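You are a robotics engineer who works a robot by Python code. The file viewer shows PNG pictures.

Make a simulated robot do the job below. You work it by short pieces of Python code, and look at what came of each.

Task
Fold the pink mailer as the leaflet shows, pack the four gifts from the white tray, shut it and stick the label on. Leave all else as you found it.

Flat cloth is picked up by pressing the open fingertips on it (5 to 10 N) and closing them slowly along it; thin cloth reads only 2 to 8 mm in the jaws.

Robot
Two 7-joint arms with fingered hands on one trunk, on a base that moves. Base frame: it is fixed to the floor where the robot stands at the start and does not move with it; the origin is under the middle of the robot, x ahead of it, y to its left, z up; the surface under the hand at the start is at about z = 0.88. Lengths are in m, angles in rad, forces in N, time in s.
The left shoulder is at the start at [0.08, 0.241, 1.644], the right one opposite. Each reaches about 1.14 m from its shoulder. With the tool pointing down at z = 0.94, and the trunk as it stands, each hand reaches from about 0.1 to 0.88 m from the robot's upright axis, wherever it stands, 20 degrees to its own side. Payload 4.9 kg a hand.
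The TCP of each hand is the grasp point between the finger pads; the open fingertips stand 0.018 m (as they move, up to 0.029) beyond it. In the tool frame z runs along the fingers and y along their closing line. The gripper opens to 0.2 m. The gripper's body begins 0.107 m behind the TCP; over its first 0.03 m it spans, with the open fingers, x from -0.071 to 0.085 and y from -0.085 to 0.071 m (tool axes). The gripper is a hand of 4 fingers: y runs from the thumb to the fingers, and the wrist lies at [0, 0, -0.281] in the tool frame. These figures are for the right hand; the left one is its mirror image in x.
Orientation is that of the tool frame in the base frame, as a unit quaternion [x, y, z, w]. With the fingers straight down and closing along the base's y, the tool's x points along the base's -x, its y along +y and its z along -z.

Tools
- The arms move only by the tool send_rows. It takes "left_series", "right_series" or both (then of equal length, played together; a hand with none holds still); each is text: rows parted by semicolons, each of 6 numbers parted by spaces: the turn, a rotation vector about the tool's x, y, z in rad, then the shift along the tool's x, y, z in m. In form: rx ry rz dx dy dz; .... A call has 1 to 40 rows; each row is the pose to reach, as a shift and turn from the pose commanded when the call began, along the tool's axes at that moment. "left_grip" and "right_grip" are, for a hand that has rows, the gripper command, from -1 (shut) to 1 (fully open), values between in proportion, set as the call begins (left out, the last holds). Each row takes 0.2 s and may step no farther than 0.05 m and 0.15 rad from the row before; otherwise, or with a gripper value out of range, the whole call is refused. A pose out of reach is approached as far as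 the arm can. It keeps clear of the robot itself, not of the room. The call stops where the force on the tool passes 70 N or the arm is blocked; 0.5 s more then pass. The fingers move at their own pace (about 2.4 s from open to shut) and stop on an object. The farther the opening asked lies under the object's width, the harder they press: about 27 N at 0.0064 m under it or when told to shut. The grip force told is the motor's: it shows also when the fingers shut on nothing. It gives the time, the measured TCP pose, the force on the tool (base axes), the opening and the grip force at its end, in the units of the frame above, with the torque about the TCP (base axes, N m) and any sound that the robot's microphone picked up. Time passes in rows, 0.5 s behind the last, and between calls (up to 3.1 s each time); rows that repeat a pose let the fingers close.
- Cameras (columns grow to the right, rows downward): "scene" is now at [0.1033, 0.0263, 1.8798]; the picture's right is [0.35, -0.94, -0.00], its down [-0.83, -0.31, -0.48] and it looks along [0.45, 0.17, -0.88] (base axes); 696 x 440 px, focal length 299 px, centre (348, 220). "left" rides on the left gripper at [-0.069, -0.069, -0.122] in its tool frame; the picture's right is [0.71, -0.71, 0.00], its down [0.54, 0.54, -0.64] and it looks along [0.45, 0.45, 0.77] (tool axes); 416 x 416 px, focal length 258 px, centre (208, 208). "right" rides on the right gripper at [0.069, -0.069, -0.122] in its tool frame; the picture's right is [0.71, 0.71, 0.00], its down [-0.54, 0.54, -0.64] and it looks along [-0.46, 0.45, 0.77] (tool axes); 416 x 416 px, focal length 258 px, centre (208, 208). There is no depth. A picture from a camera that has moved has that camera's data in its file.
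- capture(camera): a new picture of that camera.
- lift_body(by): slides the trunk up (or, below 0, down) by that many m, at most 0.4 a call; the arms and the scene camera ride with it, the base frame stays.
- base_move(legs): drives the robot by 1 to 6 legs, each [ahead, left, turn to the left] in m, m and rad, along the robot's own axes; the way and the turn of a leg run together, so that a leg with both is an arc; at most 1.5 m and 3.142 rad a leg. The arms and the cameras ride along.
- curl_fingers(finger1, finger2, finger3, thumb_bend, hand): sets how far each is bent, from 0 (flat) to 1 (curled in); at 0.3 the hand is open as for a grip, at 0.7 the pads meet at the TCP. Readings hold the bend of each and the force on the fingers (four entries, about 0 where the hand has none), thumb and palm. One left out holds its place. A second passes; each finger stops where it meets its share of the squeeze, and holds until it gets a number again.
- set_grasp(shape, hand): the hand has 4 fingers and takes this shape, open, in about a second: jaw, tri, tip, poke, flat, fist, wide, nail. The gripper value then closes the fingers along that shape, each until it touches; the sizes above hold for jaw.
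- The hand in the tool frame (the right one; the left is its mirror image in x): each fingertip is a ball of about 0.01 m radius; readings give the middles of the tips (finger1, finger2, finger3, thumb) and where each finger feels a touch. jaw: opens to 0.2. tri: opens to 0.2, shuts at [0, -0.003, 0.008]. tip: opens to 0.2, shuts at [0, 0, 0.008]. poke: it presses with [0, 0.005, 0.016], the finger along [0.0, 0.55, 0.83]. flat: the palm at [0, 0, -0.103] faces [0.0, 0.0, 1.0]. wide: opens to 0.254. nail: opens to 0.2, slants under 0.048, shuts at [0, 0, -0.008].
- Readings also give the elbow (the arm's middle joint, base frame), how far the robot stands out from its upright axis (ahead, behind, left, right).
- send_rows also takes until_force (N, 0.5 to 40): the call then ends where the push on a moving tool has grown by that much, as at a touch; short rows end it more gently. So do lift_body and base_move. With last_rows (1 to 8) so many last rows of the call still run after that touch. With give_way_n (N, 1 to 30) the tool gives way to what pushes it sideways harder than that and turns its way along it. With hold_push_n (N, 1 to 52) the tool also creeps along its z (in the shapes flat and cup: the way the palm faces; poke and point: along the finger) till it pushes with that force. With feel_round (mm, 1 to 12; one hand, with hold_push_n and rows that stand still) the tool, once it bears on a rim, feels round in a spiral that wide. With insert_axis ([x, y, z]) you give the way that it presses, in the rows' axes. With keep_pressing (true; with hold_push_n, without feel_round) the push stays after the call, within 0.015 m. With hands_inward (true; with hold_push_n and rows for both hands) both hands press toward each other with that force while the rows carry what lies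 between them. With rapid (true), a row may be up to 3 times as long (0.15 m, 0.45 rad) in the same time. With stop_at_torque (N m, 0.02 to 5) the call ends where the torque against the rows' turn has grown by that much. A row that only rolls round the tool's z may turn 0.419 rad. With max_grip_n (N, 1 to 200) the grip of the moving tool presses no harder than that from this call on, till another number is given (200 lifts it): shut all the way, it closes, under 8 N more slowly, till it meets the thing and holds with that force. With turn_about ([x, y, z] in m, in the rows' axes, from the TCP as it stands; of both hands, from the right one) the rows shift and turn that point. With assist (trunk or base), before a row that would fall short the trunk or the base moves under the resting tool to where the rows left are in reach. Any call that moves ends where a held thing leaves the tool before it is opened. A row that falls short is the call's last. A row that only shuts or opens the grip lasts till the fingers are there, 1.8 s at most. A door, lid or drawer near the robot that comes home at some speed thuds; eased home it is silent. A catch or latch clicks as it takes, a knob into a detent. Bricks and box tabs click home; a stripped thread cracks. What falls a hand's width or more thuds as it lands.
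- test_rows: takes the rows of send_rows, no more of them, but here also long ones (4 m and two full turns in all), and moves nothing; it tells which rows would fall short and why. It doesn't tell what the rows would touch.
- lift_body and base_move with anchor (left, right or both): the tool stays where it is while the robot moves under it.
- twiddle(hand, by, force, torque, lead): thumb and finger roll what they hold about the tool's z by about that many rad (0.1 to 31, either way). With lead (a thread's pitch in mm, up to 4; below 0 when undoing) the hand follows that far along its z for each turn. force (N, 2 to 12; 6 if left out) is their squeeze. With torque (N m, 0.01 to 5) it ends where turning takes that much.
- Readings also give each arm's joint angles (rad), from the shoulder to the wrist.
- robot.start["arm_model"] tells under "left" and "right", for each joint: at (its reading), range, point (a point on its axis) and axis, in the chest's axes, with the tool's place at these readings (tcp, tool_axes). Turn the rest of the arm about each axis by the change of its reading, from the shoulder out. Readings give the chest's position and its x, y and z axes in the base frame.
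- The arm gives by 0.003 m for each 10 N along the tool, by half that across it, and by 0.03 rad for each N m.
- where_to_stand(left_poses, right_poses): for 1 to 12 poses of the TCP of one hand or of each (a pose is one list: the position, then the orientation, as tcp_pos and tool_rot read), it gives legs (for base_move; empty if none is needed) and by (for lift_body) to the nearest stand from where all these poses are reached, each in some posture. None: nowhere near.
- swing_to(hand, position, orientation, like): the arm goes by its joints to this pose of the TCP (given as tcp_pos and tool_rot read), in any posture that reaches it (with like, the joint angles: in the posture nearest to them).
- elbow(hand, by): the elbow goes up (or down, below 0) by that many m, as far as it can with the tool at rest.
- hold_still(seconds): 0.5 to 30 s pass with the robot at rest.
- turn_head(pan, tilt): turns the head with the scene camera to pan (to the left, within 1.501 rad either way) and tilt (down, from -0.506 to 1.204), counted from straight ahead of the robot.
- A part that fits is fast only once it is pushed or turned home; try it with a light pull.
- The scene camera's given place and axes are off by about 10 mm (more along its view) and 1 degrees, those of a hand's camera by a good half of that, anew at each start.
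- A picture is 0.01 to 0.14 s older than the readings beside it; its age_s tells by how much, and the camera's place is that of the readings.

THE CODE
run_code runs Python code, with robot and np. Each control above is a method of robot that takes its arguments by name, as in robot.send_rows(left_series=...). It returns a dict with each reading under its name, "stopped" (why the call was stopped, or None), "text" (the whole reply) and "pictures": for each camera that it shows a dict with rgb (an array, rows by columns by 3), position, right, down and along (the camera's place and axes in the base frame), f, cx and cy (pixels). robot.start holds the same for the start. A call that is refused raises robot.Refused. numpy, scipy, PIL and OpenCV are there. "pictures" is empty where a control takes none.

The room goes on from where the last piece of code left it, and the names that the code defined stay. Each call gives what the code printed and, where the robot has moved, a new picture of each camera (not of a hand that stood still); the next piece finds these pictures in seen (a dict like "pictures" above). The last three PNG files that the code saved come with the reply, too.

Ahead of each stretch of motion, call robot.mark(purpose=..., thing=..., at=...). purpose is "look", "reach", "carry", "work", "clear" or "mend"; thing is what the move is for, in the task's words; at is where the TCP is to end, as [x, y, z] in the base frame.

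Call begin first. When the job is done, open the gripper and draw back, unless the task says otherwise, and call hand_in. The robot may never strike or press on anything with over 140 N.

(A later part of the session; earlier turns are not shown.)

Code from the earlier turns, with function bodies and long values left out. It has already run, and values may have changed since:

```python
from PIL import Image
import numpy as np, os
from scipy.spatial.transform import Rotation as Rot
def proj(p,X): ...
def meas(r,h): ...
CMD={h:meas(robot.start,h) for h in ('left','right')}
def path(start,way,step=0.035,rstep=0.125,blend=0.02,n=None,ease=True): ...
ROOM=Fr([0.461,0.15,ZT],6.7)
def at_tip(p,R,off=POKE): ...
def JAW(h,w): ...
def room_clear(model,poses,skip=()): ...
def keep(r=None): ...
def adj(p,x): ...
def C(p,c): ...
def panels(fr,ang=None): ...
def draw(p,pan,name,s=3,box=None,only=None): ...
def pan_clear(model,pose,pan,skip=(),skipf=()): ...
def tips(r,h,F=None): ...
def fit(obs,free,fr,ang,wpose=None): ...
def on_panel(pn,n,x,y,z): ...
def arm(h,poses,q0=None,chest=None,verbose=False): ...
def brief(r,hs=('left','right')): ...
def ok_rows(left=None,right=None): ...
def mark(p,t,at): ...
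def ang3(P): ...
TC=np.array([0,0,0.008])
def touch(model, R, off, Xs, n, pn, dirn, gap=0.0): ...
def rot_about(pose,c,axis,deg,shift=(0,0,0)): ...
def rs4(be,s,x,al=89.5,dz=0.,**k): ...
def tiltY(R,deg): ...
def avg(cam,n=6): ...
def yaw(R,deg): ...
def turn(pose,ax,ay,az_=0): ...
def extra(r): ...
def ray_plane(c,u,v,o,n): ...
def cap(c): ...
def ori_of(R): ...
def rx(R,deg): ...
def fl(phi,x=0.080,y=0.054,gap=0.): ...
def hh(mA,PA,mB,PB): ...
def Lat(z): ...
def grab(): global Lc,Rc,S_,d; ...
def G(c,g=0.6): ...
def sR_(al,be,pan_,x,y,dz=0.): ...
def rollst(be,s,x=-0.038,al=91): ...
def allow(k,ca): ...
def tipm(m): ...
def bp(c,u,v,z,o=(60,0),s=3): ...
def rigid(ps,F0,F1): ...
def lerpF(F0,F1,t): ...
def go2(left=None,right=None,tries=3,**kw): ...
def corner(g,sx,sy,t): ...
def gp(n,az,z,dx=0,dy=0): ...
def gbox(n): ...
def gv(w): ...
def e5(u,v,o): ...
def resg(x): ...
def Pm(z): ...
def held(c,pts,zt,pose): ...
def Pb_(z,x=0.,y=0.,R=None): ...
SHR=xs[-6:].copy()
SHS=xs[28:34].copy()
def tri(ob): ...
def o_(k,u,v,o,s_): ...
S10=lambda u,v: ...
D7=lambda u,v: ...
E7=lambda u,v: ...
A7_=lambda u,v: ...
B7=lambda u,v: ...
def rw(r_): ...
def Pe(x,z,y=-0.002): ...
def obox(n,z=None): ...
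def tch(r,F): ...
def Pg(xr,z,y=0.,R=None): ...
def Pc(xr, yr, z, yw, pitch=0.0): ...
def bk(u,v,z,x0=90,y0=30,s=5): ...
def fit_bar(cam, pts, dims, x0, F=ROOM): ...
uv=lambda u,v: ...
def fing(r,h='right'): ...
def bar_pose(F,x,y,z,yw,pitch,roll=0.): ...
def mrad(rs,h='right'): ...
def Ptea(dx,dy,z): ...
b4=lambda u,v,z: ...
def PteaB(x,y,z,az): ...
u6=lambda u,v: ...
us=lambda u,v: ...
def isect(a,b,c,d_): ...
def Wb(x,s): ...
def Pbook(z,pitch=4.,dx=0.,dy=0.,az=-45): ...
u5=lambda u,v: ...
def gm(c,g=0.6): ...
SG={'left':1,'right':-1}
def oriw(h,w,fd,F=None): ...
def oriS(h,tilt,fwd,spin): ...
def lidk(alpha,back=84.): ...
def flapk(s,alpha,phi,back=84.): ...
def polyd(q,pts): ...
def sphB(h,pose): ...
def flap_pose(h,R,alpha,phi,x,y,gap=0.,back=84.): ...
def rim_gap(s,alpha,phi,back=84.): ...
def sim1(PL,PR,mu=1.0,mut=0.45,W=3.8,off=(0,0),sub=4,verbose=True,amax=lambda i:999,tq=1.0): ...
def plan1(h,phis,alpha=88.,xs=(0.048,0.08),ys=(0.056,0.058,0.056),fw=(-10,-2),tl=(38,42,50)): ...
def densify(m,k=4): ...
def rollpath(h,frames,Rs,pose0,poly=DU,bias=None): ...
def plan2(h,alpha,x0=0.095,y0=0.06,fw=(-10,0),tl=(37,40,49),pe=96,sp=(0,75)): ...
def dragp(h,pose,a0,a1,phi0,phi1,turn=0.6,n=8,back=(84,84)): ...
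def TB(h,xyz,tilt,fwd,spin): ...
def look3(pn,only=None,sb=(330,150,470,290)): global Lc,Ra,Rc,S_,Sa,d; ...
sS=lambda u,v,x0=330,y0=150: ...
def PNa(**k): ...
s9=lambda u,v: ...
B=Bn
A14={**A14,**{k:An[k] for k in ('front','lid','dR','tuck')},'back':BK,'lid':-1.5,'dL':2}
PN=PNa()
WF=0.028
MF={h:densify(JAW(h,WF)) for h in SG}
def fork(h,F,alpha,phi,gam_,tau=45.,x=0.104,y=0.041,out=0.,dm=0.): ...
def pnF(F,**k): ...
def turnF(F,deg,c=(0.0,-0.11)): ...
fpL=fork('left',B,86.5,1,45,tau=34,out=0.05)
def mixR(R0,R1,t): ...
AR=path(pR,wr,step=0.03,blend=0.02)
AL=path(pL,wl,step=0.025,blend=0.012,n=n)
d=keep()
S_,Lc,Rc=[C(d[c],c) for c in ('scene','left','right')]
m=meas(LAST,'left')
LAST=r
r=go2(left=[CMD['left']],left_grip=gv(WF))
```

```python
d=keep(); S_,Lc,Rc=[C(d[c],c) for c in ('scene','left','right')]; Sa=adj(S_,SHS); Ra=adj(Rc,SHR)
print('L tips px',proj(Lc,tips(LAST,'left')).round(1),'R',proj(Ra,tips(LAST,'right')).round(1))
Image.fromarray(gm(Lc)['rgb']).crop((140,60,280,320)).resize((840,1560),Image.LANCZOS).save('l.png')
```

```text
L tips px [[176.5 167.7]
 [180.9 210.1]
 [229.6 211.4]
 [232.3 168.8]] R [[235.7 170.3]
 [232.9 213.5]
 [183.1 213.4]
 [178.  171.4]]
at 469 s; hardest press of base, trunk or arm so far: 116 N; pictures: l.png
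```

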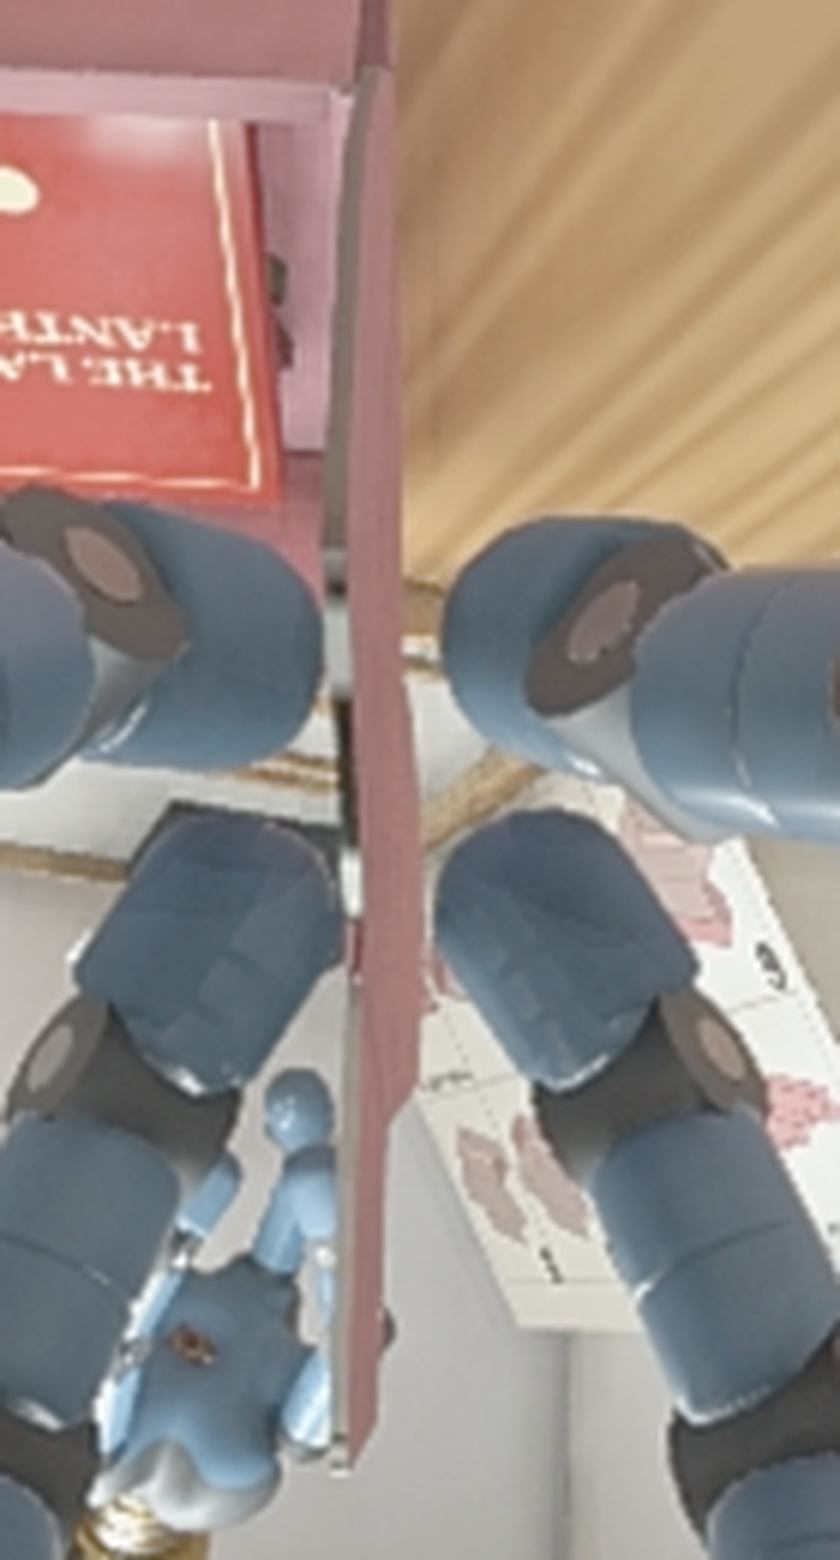

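```python
s8=lambda u,v:(330+u/8,150+v/8); l6=lambda u,v:(140+u/6,60+v/6)
ob=[(Lc,*l6(337,555),'dL',(0.12,0.068)),(Lc,*l6(337,555),'dL',(0.12,0.068)),(Lc,*l6(355,960),'lid',(0.149,0.1075)),(Lc,*l6(372,72),'lid',(0,0.1075)),(Lc,135/3,207/3,'front',(-0.077,0.1165)),(Lc,192/3,33/3,'sL',(-0.0755,0.0)),(Lc,607/3,47/3,'sL',(0.0755,0.0)),(Lc,381/3,424/3,'front',(-0.002,-0.1105)),
    (Ra,466/3,345/3,'dR',(0.068,-0.068)),(Ra,1153/3,38/3,'front',(-0.077,-0.1165)),(Ra,1029/3,315/3,'front',(-0.077,0.1165)),(Ra,733/3,367/3,'rL',(0.072,0.003)),(Ra,605/3,630/3,'lid',(0.149,-0.1075)),(Ra,585/3,192/3,'back',(0.077,-0.1165)),
    (Sa,*s8(328,974),'front',(-0.077,0.1165)),(Sa,*s8(856,897),'front',(-0.077,-0.1165)),(Sa,*s8(312,1012),'front',(0,0.1185)),(Sa,*s8(945,397),'dR',(0.12,-0.068)),(Sa,*s8(140,517),'dL',(0.12,0.068))]
Bn,An=fit(ob,['front','back','lid','dL','dR'],B,A14,wpose=(0.02,0.02,5)); print(ROOM.b(Bn.c).round(4),Bn.deg)
pn=panels(Bn,An); print(proj(Lc,np.array([on_panel(pn,'dL',0.12,0.068,0),on_panel(pn,'lid',0.149,0.1075,0)])).round(1),l6(337,555),l6(355,960))
```

```text
shift [-0.0039 -0.0032  1.5646] {'front': np.float64(84.9), 'back': np.float64(87.9), 'lid': np.float64(-0.6), 'dL': np.float64(-1.5), 'dR': np.float64(-7.3)} res [  0.2   0.4   0.2   0.4  -0.9   0.5  -0.3   5.4  -0.8  -1.5   1.9  -0.6   0.9   0.4   1.4 -11.6   0.4  -0.2  -1.4  -2.2   0.3  -0.    4.4   0.3  -0.9  -0.5  -0.8  -1.6
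   1.2  -0.2  -0.1  -0.8   0.8   0.   -1.   -0.1   0.    0.7]
[ 0.0981 -0.1646  0.0013] 30.099510136547817
[[196.7 153.6]
 [197.2 221. ]] (196.16666666666666, 152.5) (199.16666666666666, 220.0)
at 469 s; hardest press of base, trunk or arm so far: 116 N; pictures: none, as the robot has not moved
```

```python
ob2=[o for i,o in enumerate(ob) if i not in (3,7,11)]
Bn,An=fit(ob2,['front','back','lid','dL','dR'],B,A14,wpose=(0.02,0.02,5)); print(ROOM.b(Bn.c).round(4),Bn.deg)
pn=panels(Bn,An); print(proj(Lc,np.array([on_panel(pn,'dL',0.12,0.068,0),on_panel(pn,'lid',0.149,0.1075,0)])).round(1),l6(337,555),l6(355,960))
B=Bn; BK=float(An['back']); A14=dict(An)
for f_,dv in ((lidk,(BK,)),(flapk,(BK,)),(flap_pose,(0.,BK)),(rim_gap,(BK,))): f_.__defaults__=dv
AL0=BK+An['lid']; PN=PNa()
eoff={h:meas(LAST,h)[0]-CMD[h][0] for h in SG}; print(eoff)
f1=fork('left',B,AL0,An['dL'],45,tau=34,out=0.04); f2=fork('left',B,AL0,An['dL'],45,tau=34)
print('move',((f1[0]-meas(LAST,'left')[0])@B.R).round(4))
DT=-21.; Bt=turnF(B,DT); print(ROOM.b(Bt.c).round(3),Bt.deg)
TN=[fork('left',turnF(B,a_),AL0,An['dL'],45,tau=34+abs(a_)*0.5,dm=0.0045*min(1,abs(a_)/4)) for a_ in np.linspace(0,DT,9)[1:]]
P=[f1]+path(f1,[f2],n=3,ease=False)+TN
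print(arm('left',P),room_clear(MF['left'],P),[pan_clear(MF['right'],meas(LAST,'right'),pnF(turnF(B,a_)))[0] for a_ in (-5,-10,-15,-20,-24)])
```

```text
shift [-0.0063 -0.0029  1.1907] {'front': np.float64(86.5), 'back': np.float64(86.0), 'lid': np.float64(1.4), 'dL': np.float64(-0.6), 'dR': np.float64(-8.3)} res [ 0.2  0.4  0.2  0.4 -0.6  0.4 -0.7 -1.9  0.5 -1.2 -0.1  0.5  0.3 -0.3 -0.8 -1.9 -0.2  0.3 -0.5 -0.6 -0.5 -1.8  0.9 -0.3 -0.3 -0.4  0.6  0.6 -1.  -0.1  0.1  0.7]
[ 0.0958 -0.1653  0.0013] 29.725596372608976
[[196.7 153.7]
 [197.9 221. ]] (196.16666666666666, 152.5) (199.16666666666666, 220.0)
{'left': array([-0.00119576, -0.00264285,  0.00036816]), 'right': array([-0.00209387, -0.00073735, -0.00157686])}
move [-0.0059 -0.0049 -0.0088]
[ 0.135 -0.157  0.001] 8.725596372608976
{'margin': (0.29, 6, 11), 'err': np.float64(0.0), 'wall': np.float64(0.048), 'furn': np.float64(0.056), 'q': array([-0.03,  0.34,  0.37,  1.23,  0.64, -1.71, -2.47])} {} [0.0353, 0.028, 0.022, 0.015, 0.0075]
at 469 s; hardest press of base, trunk or arm so far: 116 N; pictures: none, as the robot has not moved
```

```python
P=[(p[0]-0.5*eoff['left'],p[1]) for p in P]
mark('mend','mailer',P[-1][0])
assert ok_rows(left=P)
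r=go2(left=P); brief(r,('left',)); print(r['left_fingertips'],r.get('left_touch'))
look3(pnF(Bt),sb=(330,150,490,290))
```

```text
t 471.8 stopped None
  left [0.6776, 0.1769, 1.0681] F [0.0, 0.6, 0.5] ff [0.3, 0.1, 0.1, 0.1, 0.0, 0.0] w 0.0283 q [-0.087, 0.332, 0.445, 1.265, 0.623, -1.731, -2.47] elb [0.262, 0.2422, 1.3141]
[[-0.0234, -0.001, 0.0077], [-0.0005, 0.0248, 0.0071], [0.0241, -0.0006, 0.0076], [0.0004, -0.0233, 0.0081]] None
at 472 s; hardest press of base, trunk or arm so far: 116 N; pictures: scene, left, s.png, r.png, l.png
```

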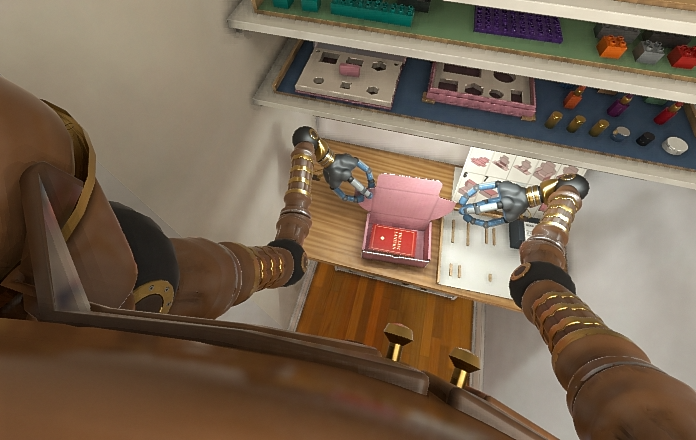

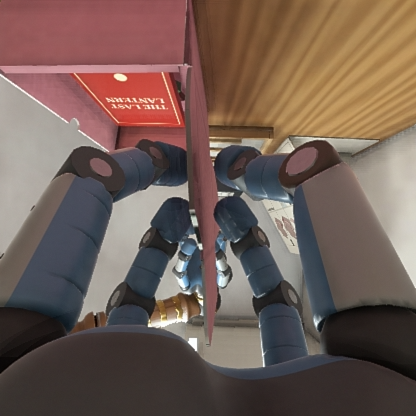

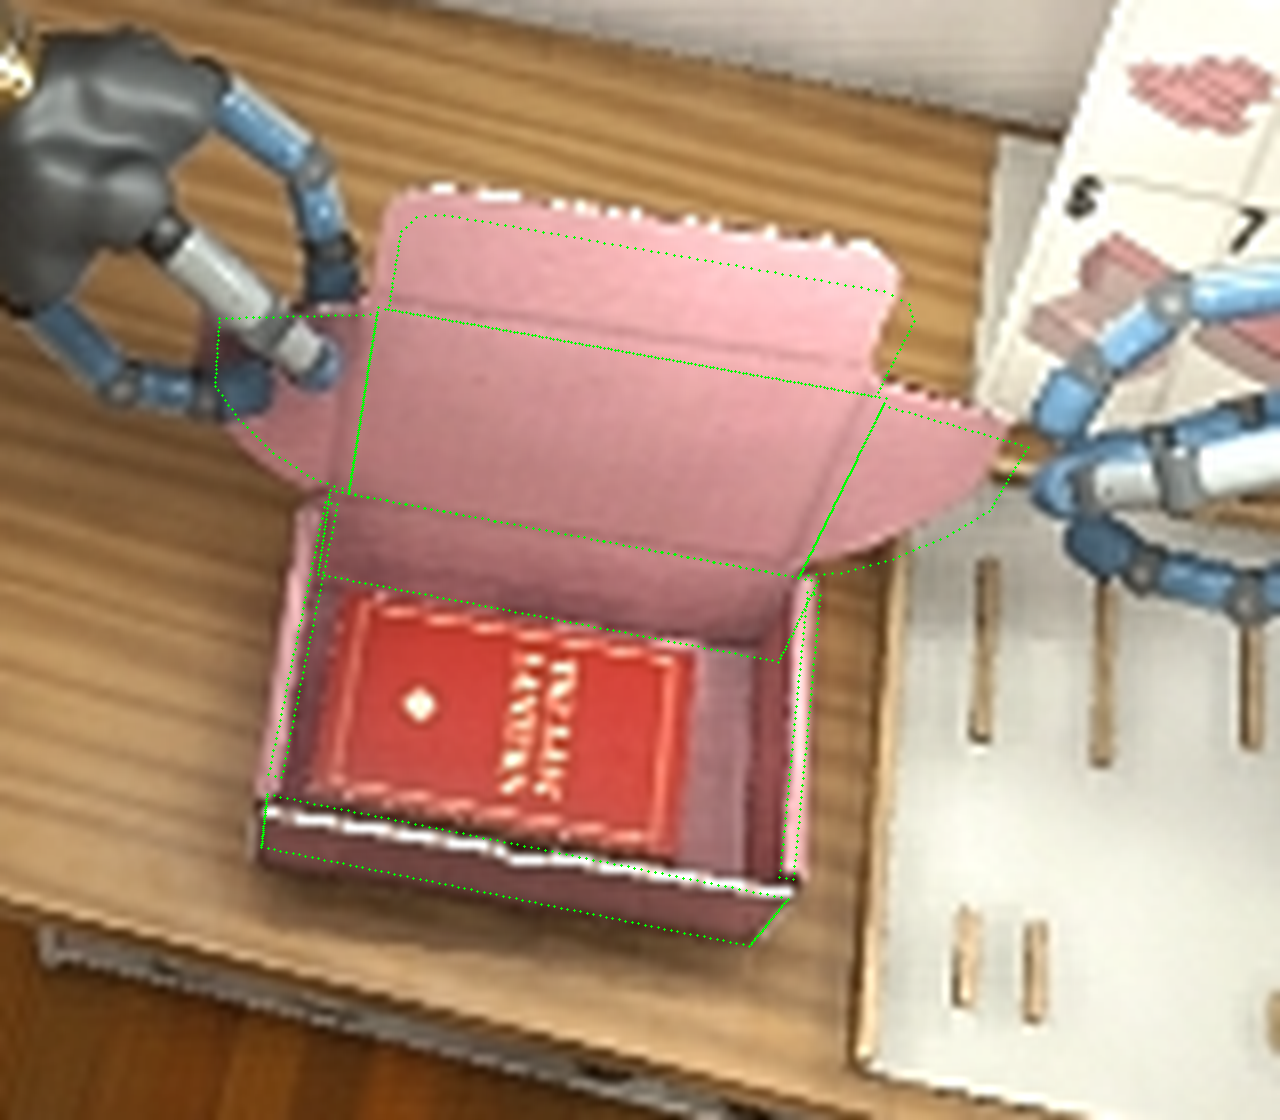

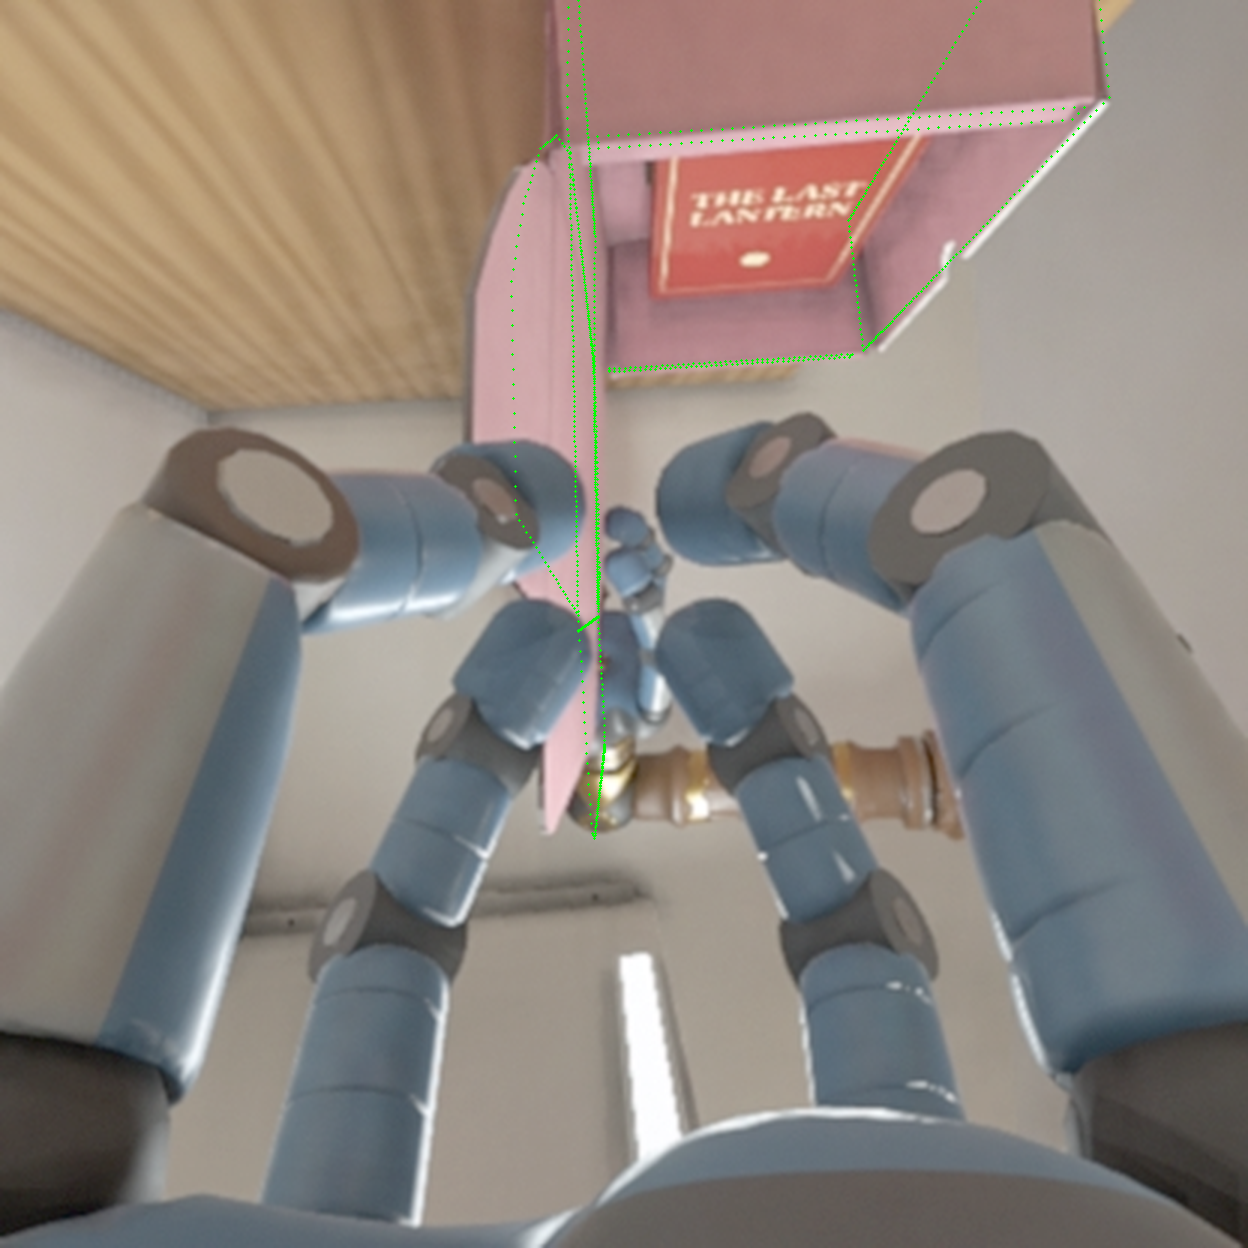

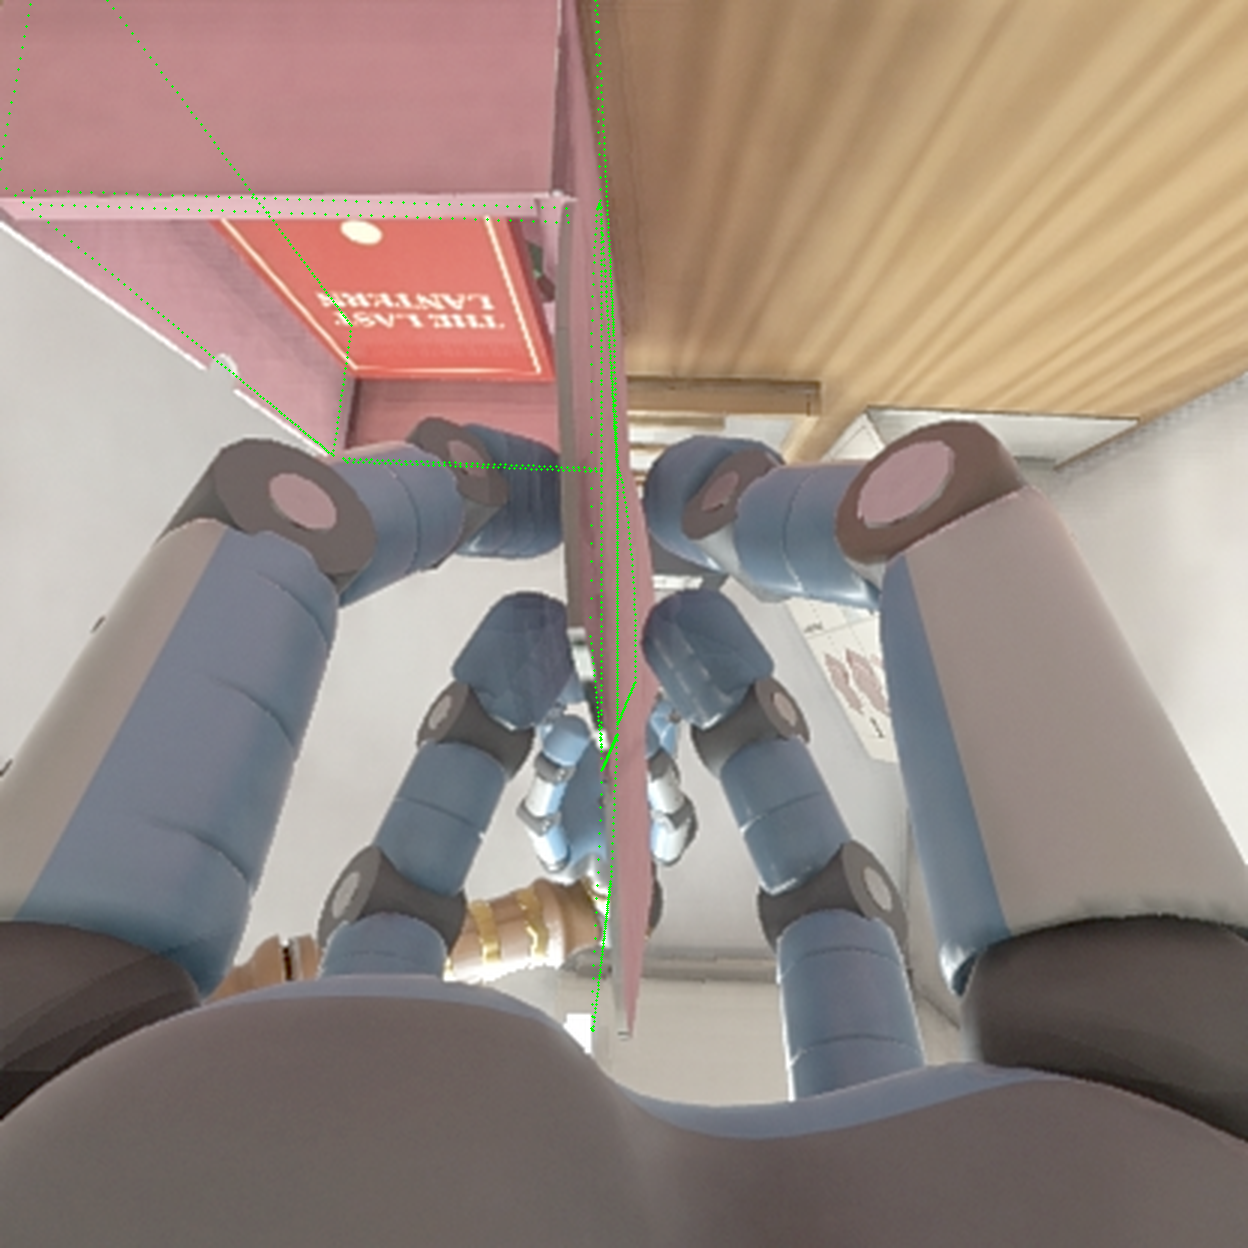

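```python
ob=[(Sa,*s8(262,811),'front',(-0.077,0.1165)),(Sa,*s8(796,891),'front',(-0.077,-0.1165)),(Sa,*s8(258,866),'front',(0,0.1185)),(Sa,*s8(1010,425),'dR',(0.12,-0.068)),(Sa,*s8(398,197),'tuck',(0.067,0.098)),(Sa,*s8(888,255),'tuck',(0.067,-0.098)),
    (Ra,470/3,295/3,'dR',(0.068,-0.068)),(Ra,470/3,295/3,'dR',(0.068,-0.068)),(Ra,1104/3,103/3,'front',(-0.077,-0.1165)),(Ra,880/3,347/3,'front',(-0.077,0.1165)),(Ra,610/3,372/3,'rL',(0.072,0.003)),(Ra,545/3,828/3,'tuck',(0.067,-0.098)),(Ra,553/3,155/3,'back',(0.077,-0.1165)),
    (Lc,576/3,632/3,'dL',(0.12,0.068)),(Lc,603/3,750/3,'lid',(0.149,0.1075)),(Lc,552/3,194/3,'sL',(0.0755,0.08)),(Lc,622/3,1032/3,'tuck',(0.067,0.098)),(Lc,220/3,378/3,'front',(-0.077,0))]
Bn,An=fit(ob,['front','back','lid','dL','dR','tuck'],Bt,A14,wpose=(0.02,0.02,5)); print(ROOM.b(Bn.c).round(4),Bn.deg)
pn=panels(Bn,An); only=('front','back','lid','rR','rL','dL','dR','tuck')
draw(gm(Ra),pn,'r.png',s=3,only=only); draw(gm(Lc),pn,'l.png',s=3,only=only)
for h,n_ in (('left','dL'),('right','dR')): print(h,((tips(LAST,h)-pn[n_][1][:3,3])@pn[n_][1][:3,:3]).round(4).tolist())
```

```text
shift [0.001 0.003 2.932] {'front': np.float64(83.6), 'back': np.float64(87.3), 'lid': np.float64(-2.6), 'dL': np.float64(-2.5), 'dR': np.float64(-7.6), 'tuck': np.float64(-0.7)} res [ 0.7  0.4 -0.7  0.4 -0.  -1.5 -0.1 -0.8  0.2  0.4  0.4  1.3  0.2  0.1  0.2  0.1 -0.5 -1.8 -0.4  0.5  2.5  0.4 -0.8 -0.1 -0.1 -1.8 -0.  -0.2  0.   2.8  0.8 -0.4  0.1
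  1.2  0.1 -2.5]
[ 0.1357 -0.1536  0.0013] 11.657572985257111
left [[0.0927, 0.0473, 0.0102], [0.117, 0.0231, 0.0138], [0.1179, 0.0225, -0.0215], [0.0946, 0.0457, -0.0223]]
right [[0.12, -0.0901, 0.0581], [0.1464, -0.0699, 0.0557], [0.1474, -0.0756, 0.023], [0.1216, -0.0954, 0.0248]]
at 472 s; hardest press of base, trunk or arm so far: 116 N; pictures: r.png, l.png
```

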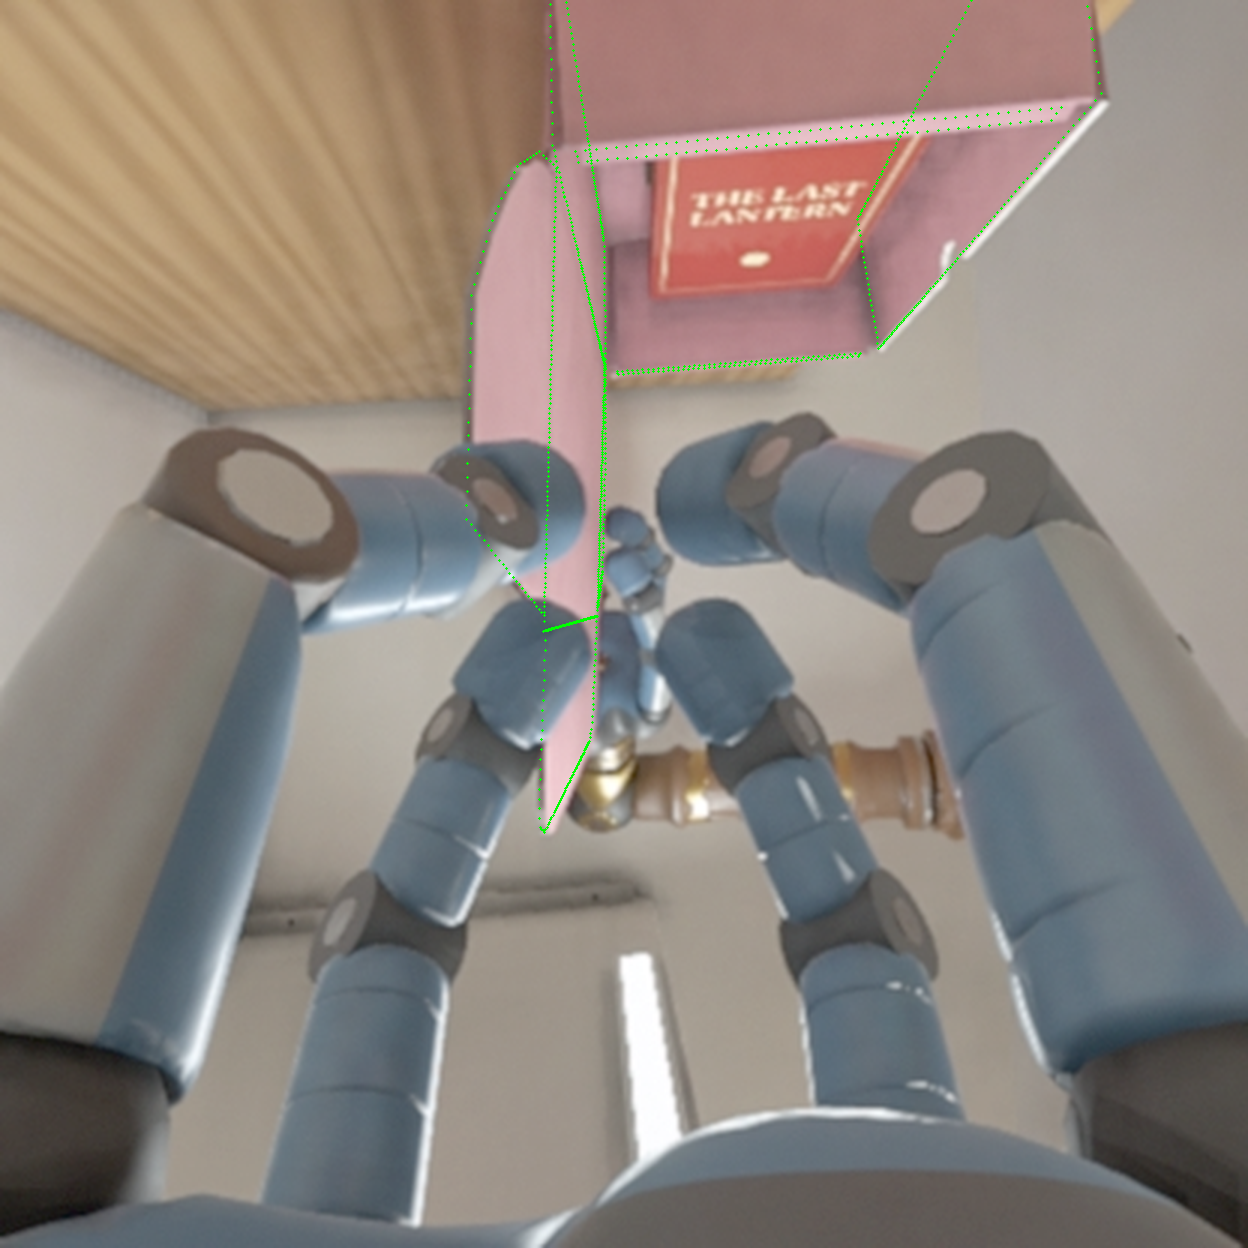

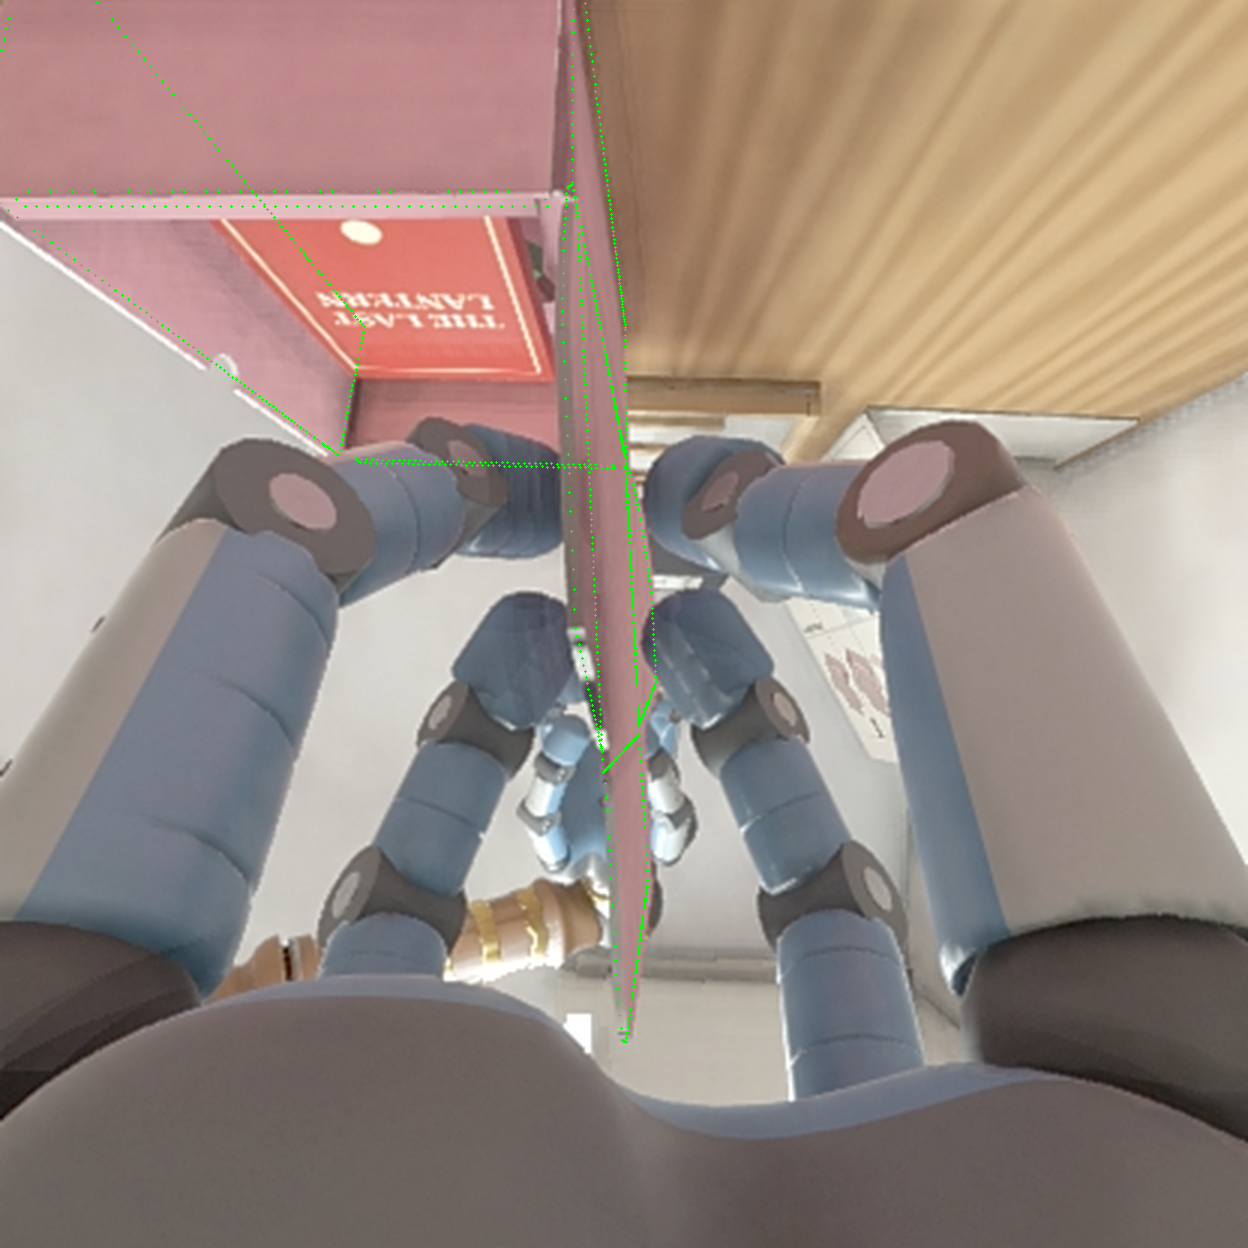

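```python
B=Bn; BK=float(An['back']); A14=dict(An); AL0=BK+An['lid']; PN=PNa()
for f_,dv in ((lidk,(BK,)),(flapk,(BK,)),(flap_pose,(0.,BK)),(rim_gap,(BK,))): f_.__defaults__=dv
def fork2(h,F,alpha,phi,gam_,tau,dphi=0.,**k):
    a_=fork(h,F,alpha,phi,gam_,tau,**k); b_=fork(h,F,alpha,phi+dphi,gam_,tau,**k); return at_tip(a_[0]+a_[1]@TC,b_[1],TC)
for tau in (50,55,60):
  for dphi in (4,9):
    f1=fork2('right',B,AL0,An['dR'],45,tau,dphi,out=0.047,x=0.102,y=0.043); f2=fork2('right',B,AL0,An['dR'],45,tau,dphi,x=0.102,y=0.043)
    P=path(CMD['right'],[f1,f2],step=0.012,blend=0.003); a=arm('right',P); print(tau,dphi,a,min(pan_clear(MF['right'],p,PN)[0] for p in P),room_clear(MF['right'],P),ok_rows(right=P))
```

```text
right hand would fall short: row 4, 5, 6, 7, 8, 9 (row 4: the arm is stretched; short by 0.01 m and 0.017 rad; the last pose is in reach with the trunk moved by -0.05 m; with assist the robot looks for a place from which the rows are in reach)
right fingertips at the last pose, as now bent (base frame): [[0.72, -0.132, 1.046], [0.716, -0.11, 1.072], [0.748, -0.102, 1.068], [0.752, -0.123, 1.043]]
50 4 {'margin': (0.12, 7, 8), 'err': np.float64(0.011), 'wall': np.float64(0.164), 'furn': np.float64(-0.011), 'q': array([ 0.06,  0.85,  0.3 ,  0.3 ,  0.49, -1.61, -2.88])} 0.0044 {} False
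50 9 {'margin': (0.18, 6, 0), 'err': np.float64(0.0001), 'wall': np.float64(0.164), 'furn': np.float64(0.004), 'q': array([ 0.05,  0.8 ,  0.33,  0.38,  0.51, -1.62, -2.82])} 0.0033 {} True
right hand would fall short: row 3, 4, 5, 6, 7, 8, 9 (row 3: the arm is stretched; short by 0.006 m and 0.017 rad; the last pose is in reach with the trunk moved by -0.05 m; with assist the robot looks for a place from which the rows are in reach)
right fingertips at the last pose, as now bent (base frame): [[0.719, -0.13, 1.045], [0.717, -0.111, 1.073], [0.749, -0.103, 1.069], [0.752, -0.122, 1.042]]
55 4 {'margin': (0.1, 7, 8), 'err': np.float64(0.0243), 'wall': np.float64(0.162), 'furn': np.float64(0.003), 'q': array([ 0.08,  0.83,  0.34,  0.3 ,  0.52, -1.62, -2.91])} 0.0045 {} False
right hand would fall short: row 4, 5, 6, 7, 8, 9 (row 4: the arm is stretched; short by 0.01 m and 0.017 rad; the last pose is in reach with the trunk moved by -0.15 m; with assist the robot looks for a place from which the rows are in reach)
right fingertips at the last pose, as now bent (base frame): [[0.718, -0.129, 1.045], [0.717, -0.109, 1.073], [0.75, -0.104, 1.069], [0.751, -0.123, 1.042]]
55 9 {'margin': (0.13, 7, 3), 'err': np.float64(0.0106), 'wall': np.float64(0.162), 'furn': np.float64(0.011), 'q': array([ 0.08,  0.82,  0.36,  0.3 ,  0.54, -1.6 , -2.87])} 0.0034 {} False
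right hand would fall short: row 3, 4, 5, 6, 7, 8, 9 (row 3: the arm is stretched; short by 0.011 m and 0.052 rad; the last pose is in reach with the trunk moved by -0.1 m; with assist the robot looks for a place from which the rows are in reach)
right fingertips at the last pose, as now bent (base frame): [[0.719, -0.129, 1.044], [0.717, -0.112, 1.074], [0.749, -0.104, 1.07], [0.752, -0.12, 1.041]]
60 4 {'margin': (0.08, 7, 8), 'err': np.float64(0.0382), 'wall': np.float64(0.156), 'furn': np.float64(0.017), 'q': array([ 0.09,  0.82,  0.38,  0.3 ,  0.55, -1.64, -2.92])} 0.0045 {} False
right hand would fall short: row 3, 4, 5, 6, 7, 8, 9 (row 3: the arm is stretched; short by 0.006 m and 0.017 rad; the last pose is in reach with the trunk moved by -0.05 m; with assist the robot looks for a place from which the rows are in reach)
right fingertips at the last pose, as now bent (base frame): [[0.718, -0.128, 1.044], [0.717, -0.111, 1.074], [0.75, -0.105, 1.07], [0.751, -0.122, 1.041]]
60 9 {'margin': (0.11, 7, 2), 'err': np.float64(0.0239), 'wall': np.float64(0.154), 'furn': np.float64(0.023), 'q': array([ 0.09,  0.81,  0.39,  0.3 ,  0.58, -1.62, -2.89])} 0.0036 {} False
at 472 s; hardest press of base, trunk or arm so far: 116 N; pictures: scene
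```

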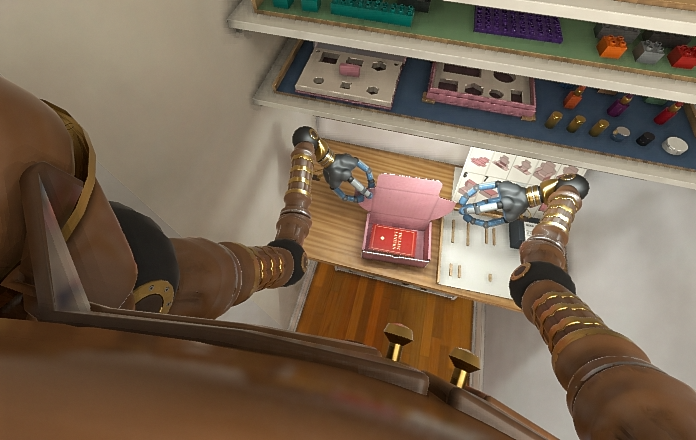

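```python
MW=densify(JAW('right',0.042))
for tau,dphi,g in ((50,15,47),(50,20,47),(53,20,47)):
    f1=fork2('right',B,AL0,An['dR'],g,tau,dphi,out=0.05,x=0.102,y=0.042); f2=fork2('right',B,AL0,An['dR'],g,tau,dphi,x=0.102,y=0.042)
    P=path(CMD['right'],[f1,f2],step=0.012,blend=0.003); a=arm('right',P); print(tau,dphi,len(P),a,[pan_clear(MW,p,PN)[0] for p in P],room_clear(MW,P),ok_rows(right=P))
```

```text
50 15 9 {'margin': (0.18, 6, 0), 'err': np.float64(0.0), 'wall': np.float64(0.164), 'furn': np.float64(0.025), 'q': array([-0.01,  0.66,  0.37,  0.66,  0.56, -1.67, -2.72])} [0.0224, 0.0198, 0.0206, 0.0198, 0.0126, 0.0078, 0.0066, 0.0066, 0.0066] {} True
50 20 9 {'margin': (0.18, 6, 0), 'err': np.float64(0.0), 'wall': np.float64(0.164), 'furn': np.float64(0.035), 'q': array([-0.05,  0.59,  0.4 ,  0.81,  0.58, -1.66, -2.63])} [0.0226, 0.0206, 0.0215, 0.0182, 0.0109, 0.0059, 0.0049, 0.0049, 0.0049] {} True
53 20 9 {'margin': (0.18, 6, 0), 'err': np.float64(0.0), 'wall': np.float64(0.162), 'furn': np.float64(0.039), 'q': array([-0.03,  0.6 ,  0.42,  0.75,  0.61, -1.66, -2.67])} [0.0225, 0.0208, 0.0221, 0.018, 0.011, 0.0063, 0.0052, 0.0052, 0.0052] {} True
at 472 s; hardest press of base, trunk or arm so far: 116 N; pictures: scene
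```

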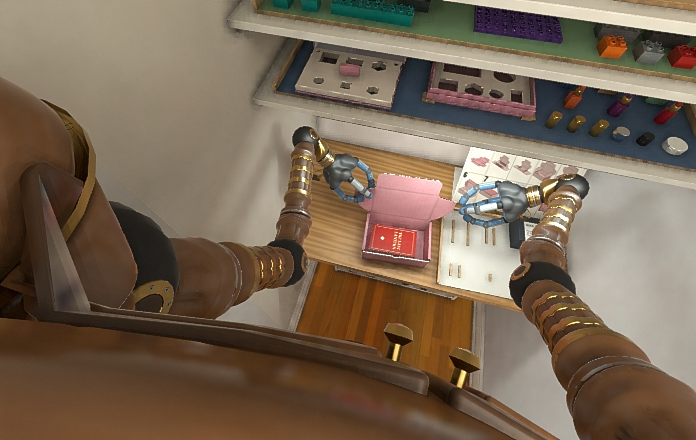

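```python
f1=fork2('right',B,AL0,An['dR'],47,50,17,out=0.05,x=0.102,y=0.042); f2=fork2('right',B,AL0,An['dR'],47,50,17,x=0.102,y=0.042)
P=path(CMD['right'],[f1,f2],step=0.012,blend=0.003); assert ok_rows(right=P)
mark('reach','mailer lid flaps',f2[0])
r=go2(right=P,right_grip=gv(0.042)); brief(r); print(r['right_fingertips'],r.get('right_touch'))
for h,n_ in (('left','dL'),('right','dR')): print(h,((tips(LAST,h)-PN[n_][1][:3,3])@PN[n_][1][:3,:3]).round(4).tolist())
```

```text
t 474.8 stopped None
  left [0.6795, 0.1772, 1.0671] F [-1.1, -0.8, -0.4] ff [0.7, 0.0, 0.0, 0.0, 0.0, 0.0] w 0.0287 q [-0.087, 0.333, 0.445, 1.262, 0.621, -1.728, -2.47] elb [0.262, 0.2422, 1.3141]
  right [0.7348, -0.1217, 1.0635] F [-0.3, -0.6, 0.2] ff [0.1, 0.0, 0.0, 0.0, 0.0, 0.1] w 0.042 q [-0.023, 0.614, 0.374, 0.757, 0.581, -1.679, -2.677] elb [0.3712, -0.2478, 1.3795]
[[0.0297, -0.0005, 0.0074], [0.0002, 0.0315, 0.0073], [-0.0301, -0.0005, 0.0082], [0.0004, -0.0299, 0.0089]] None
left [[0.0919, 0.0471, 0.0092], [0.1161, 0.0231, 0.0118], [0.117, 0.0225, -0.0235], [0.0938, 0.0457, -0.0243]]
right [[0.0844, -0.0515, 0.0256], [0.1176, -0.0238, 0.0205], [0.1172, -0.0358, -0.0219], [0.0844, -0.0616, -0.0147]]
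at 475 s; hardest press of base, trunk or arm so far: 116 N; pictures: scene, right
```

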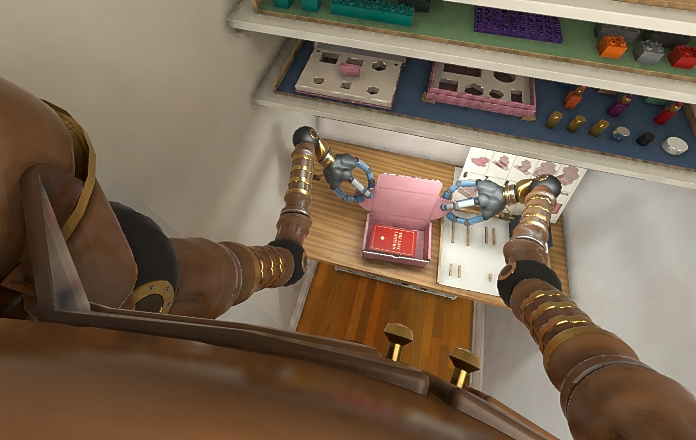

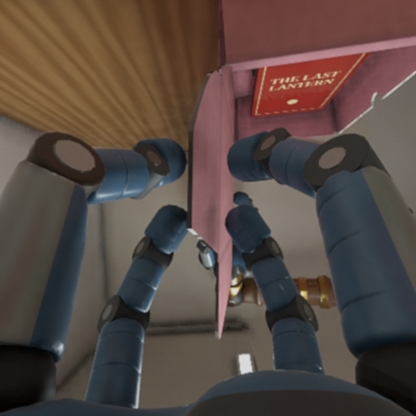

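```python
grab(); GL=28.
TAU={'left':lambda ph:np.interp(ph,[0,30],[47,49]),'right':lambda ph:np.interp(ph,[0,15,55],[50,50,41])}
XY=dict(x=0.103,y=0.042)
PHS=np.r_[3,9,np.linspace(16,86,11),93]
def alf(ph): return np.interp(ph,[0,93],[AL0+0.5,88])
FD={}
for h in SG:
    l0=fork(h,B,alf(0),-1 if h=='left' else -3,GL,TAU[h](0),**XY)
    FD[h]=path(CMD[h],[l0],n=3,ease=False)+[fork(h,B,alf(ph),ph,GL,TAU[h](ph),**XY) for ph in PHS]
    a=arm(h,FD[h]); print(h,a,room_clear(MF[h],FD[h]),min(pan_clear(MF[h],p,PNa(dL=ph,dR=ph,lid=alf(ph)-BK),skip=('dL','dR')) for p,ph in zip(FD[h][3:],PHS)))
    print('  steps',max(Rot.from_matrix(a_[1].T@b_[1]).magnitude() for a_,b_ in zip([CMD[h]]+FD[h][:-1],FD[h])).round(3))
    als=np.linspace(88,119,7); seq=[fork(h,B,al_,93,GL,TAU[h](93),**XY) for al_ in als]; print('  drag',arm(h,seq,q0=a['q']),min(pan_clear(MF[h],p,PNa(dL=93,dR=93,lid=al_-BK),skip=('dL','dR')) for p,al_ in zip(seq,als)))
    FD[h+'2']=seq[1:]
print(hh(MF['left'],FD['left']+FD['left2'],MF['right'],FD['right']+FD['right2']))
print(ok_rows(left=FD['left']+FD['left2'],right=FD['right']+FD['right2']))
```

```text
left {'margin': (0.27, 6, 2), 'err': np.float64(0.0001), 'wall': np.float64(0.031), 'furn': np.float64(0.065), 'q': array([-0.22, -0.17, -0.2 ,  1.79, -0.6 , -1.01,  0.33])} {'wall': (0.036, 'wrist', 2)} (0.0157, 'lid', 'f2d')
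Traceback (most recent call last):
  File "code393", line 12, in <module>
    print('  steps',max(Rot.from_matrix(a_[1].T@b_[1]).magnitude() for a_,b_ in zip([CMD[h]]+FD[h][:-1],FD[h])).round(3))
                    ^^^^^^^^^^^^^^^^^^^^^^^^^^^^^^^^^^^^^^^^^^^^^^^^^^^^^^^^^^^^^^^^^^^^^^^^^^^^^^^^^^^^^^^^^^^^^^^^^
AttributeError: 'float' object has no attribute 'round'
at 475 s; hardest press of base, trunk or arm so far: 116 N; pictures: none, as the robot has not moved
```

```python
PHS=np.r_[4,np.linspace(10,89,12),93]
for h in SG:
    l0=fork(h,B,alf(0),-1 if h=='left' else -3,GL,TAU[h](0),**XY)
    FD[h]=path(CMD[h],[l0],n=3,ease=False)+[fork(h,B,alf(ph),ph,GL,TAU[h](ph),**XY) for ph in PHS]
    a=arm(h,FD[h]); print(h,a,room_clear(MF[h],FD[h]),min(pan_clear(MF[h],p,PNa(dL=ph,dR=ph,lid=alf(ph)-BK),skip=('dL','dR')) for p,ph in zip(FD[h][3:],PHS)))
    print('  steps',round(max(Rot.from_matrix(a_[1].T@b_[1]).magnitude() for a_,b_ in zip([CMD[h]]+FD[h][:-1],FD[h])),3))
    als=np.linspace(88,119,7); seq=[fork(h,B,al_,93,GL,TAU[h](93),**XY) for al_ in als]; print('  drag',arm(h,seq,q0=a['q']),min(pan_clear(MF[h],p,PNa(dL=93,dR=93,lid=al_-BK),skip=('dL','dR')) for p,al_ in zip(seq,als)))
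    FD[h+'2']=seq[1:]
print(hh(MF['left'],FD['left']+FD['left2'],MF['right'],FD['right']+FD['right2']))
print(ok_rows(left=FD['left']+FD['left2'],right=FD['right']+FD['right2']))
```

```text
left {'margin': (0.27, 6, 2), 'err': np.float64(0.0001), 'wall': np.float64(0.031), 'furn': np.float64(0.065), 'q': array([-0.21, -0.17, -0.21,  1.79, -0.6 , -1.01,  0.33])} {'wall': (0.036, 'wrist', 2)} (0.0157, 'lid', 'f2d')
  steps 0.126
  drag {'margin': (0.78, 4, 0), 'err': np.float64(0.0001), 'wall': np.float64(0.087), 'furn': np.float64(0.202), 'q': array([-0.35, -0.26, -0.24,  1.43, -1.7 , -0.83,  1.44])} (0.0148, 'sL', 'thp')
right {'margin': (0.27, 4, 2), 'err': np.float64(0.0052), 'wall': np.float64(0.215), 'furn': np.float64(0.015), 'q': array([-0.55, -0.06,  0.22,  1.75, -0.12, -1.03, -0.29])} {} (0.0123, 'lid', 'f2m')
  steps 0.128
  drag {'margin': (0.8, 4, 1), 'err': np.float64(0.0003), 'wall': np.float64(0.355), 'furn': np.float64(0.149), 'q': array([ 0.07, -0.31, -0.28,  1.57, -0.78, -0.07,  0.25])} (0.0123, 'lid', 'f2m')
(0.063, 'body', 'kn', 16)
True
at 475 s; hardest press of base, trunk or arm so far: 116 N; pictures: scene
```

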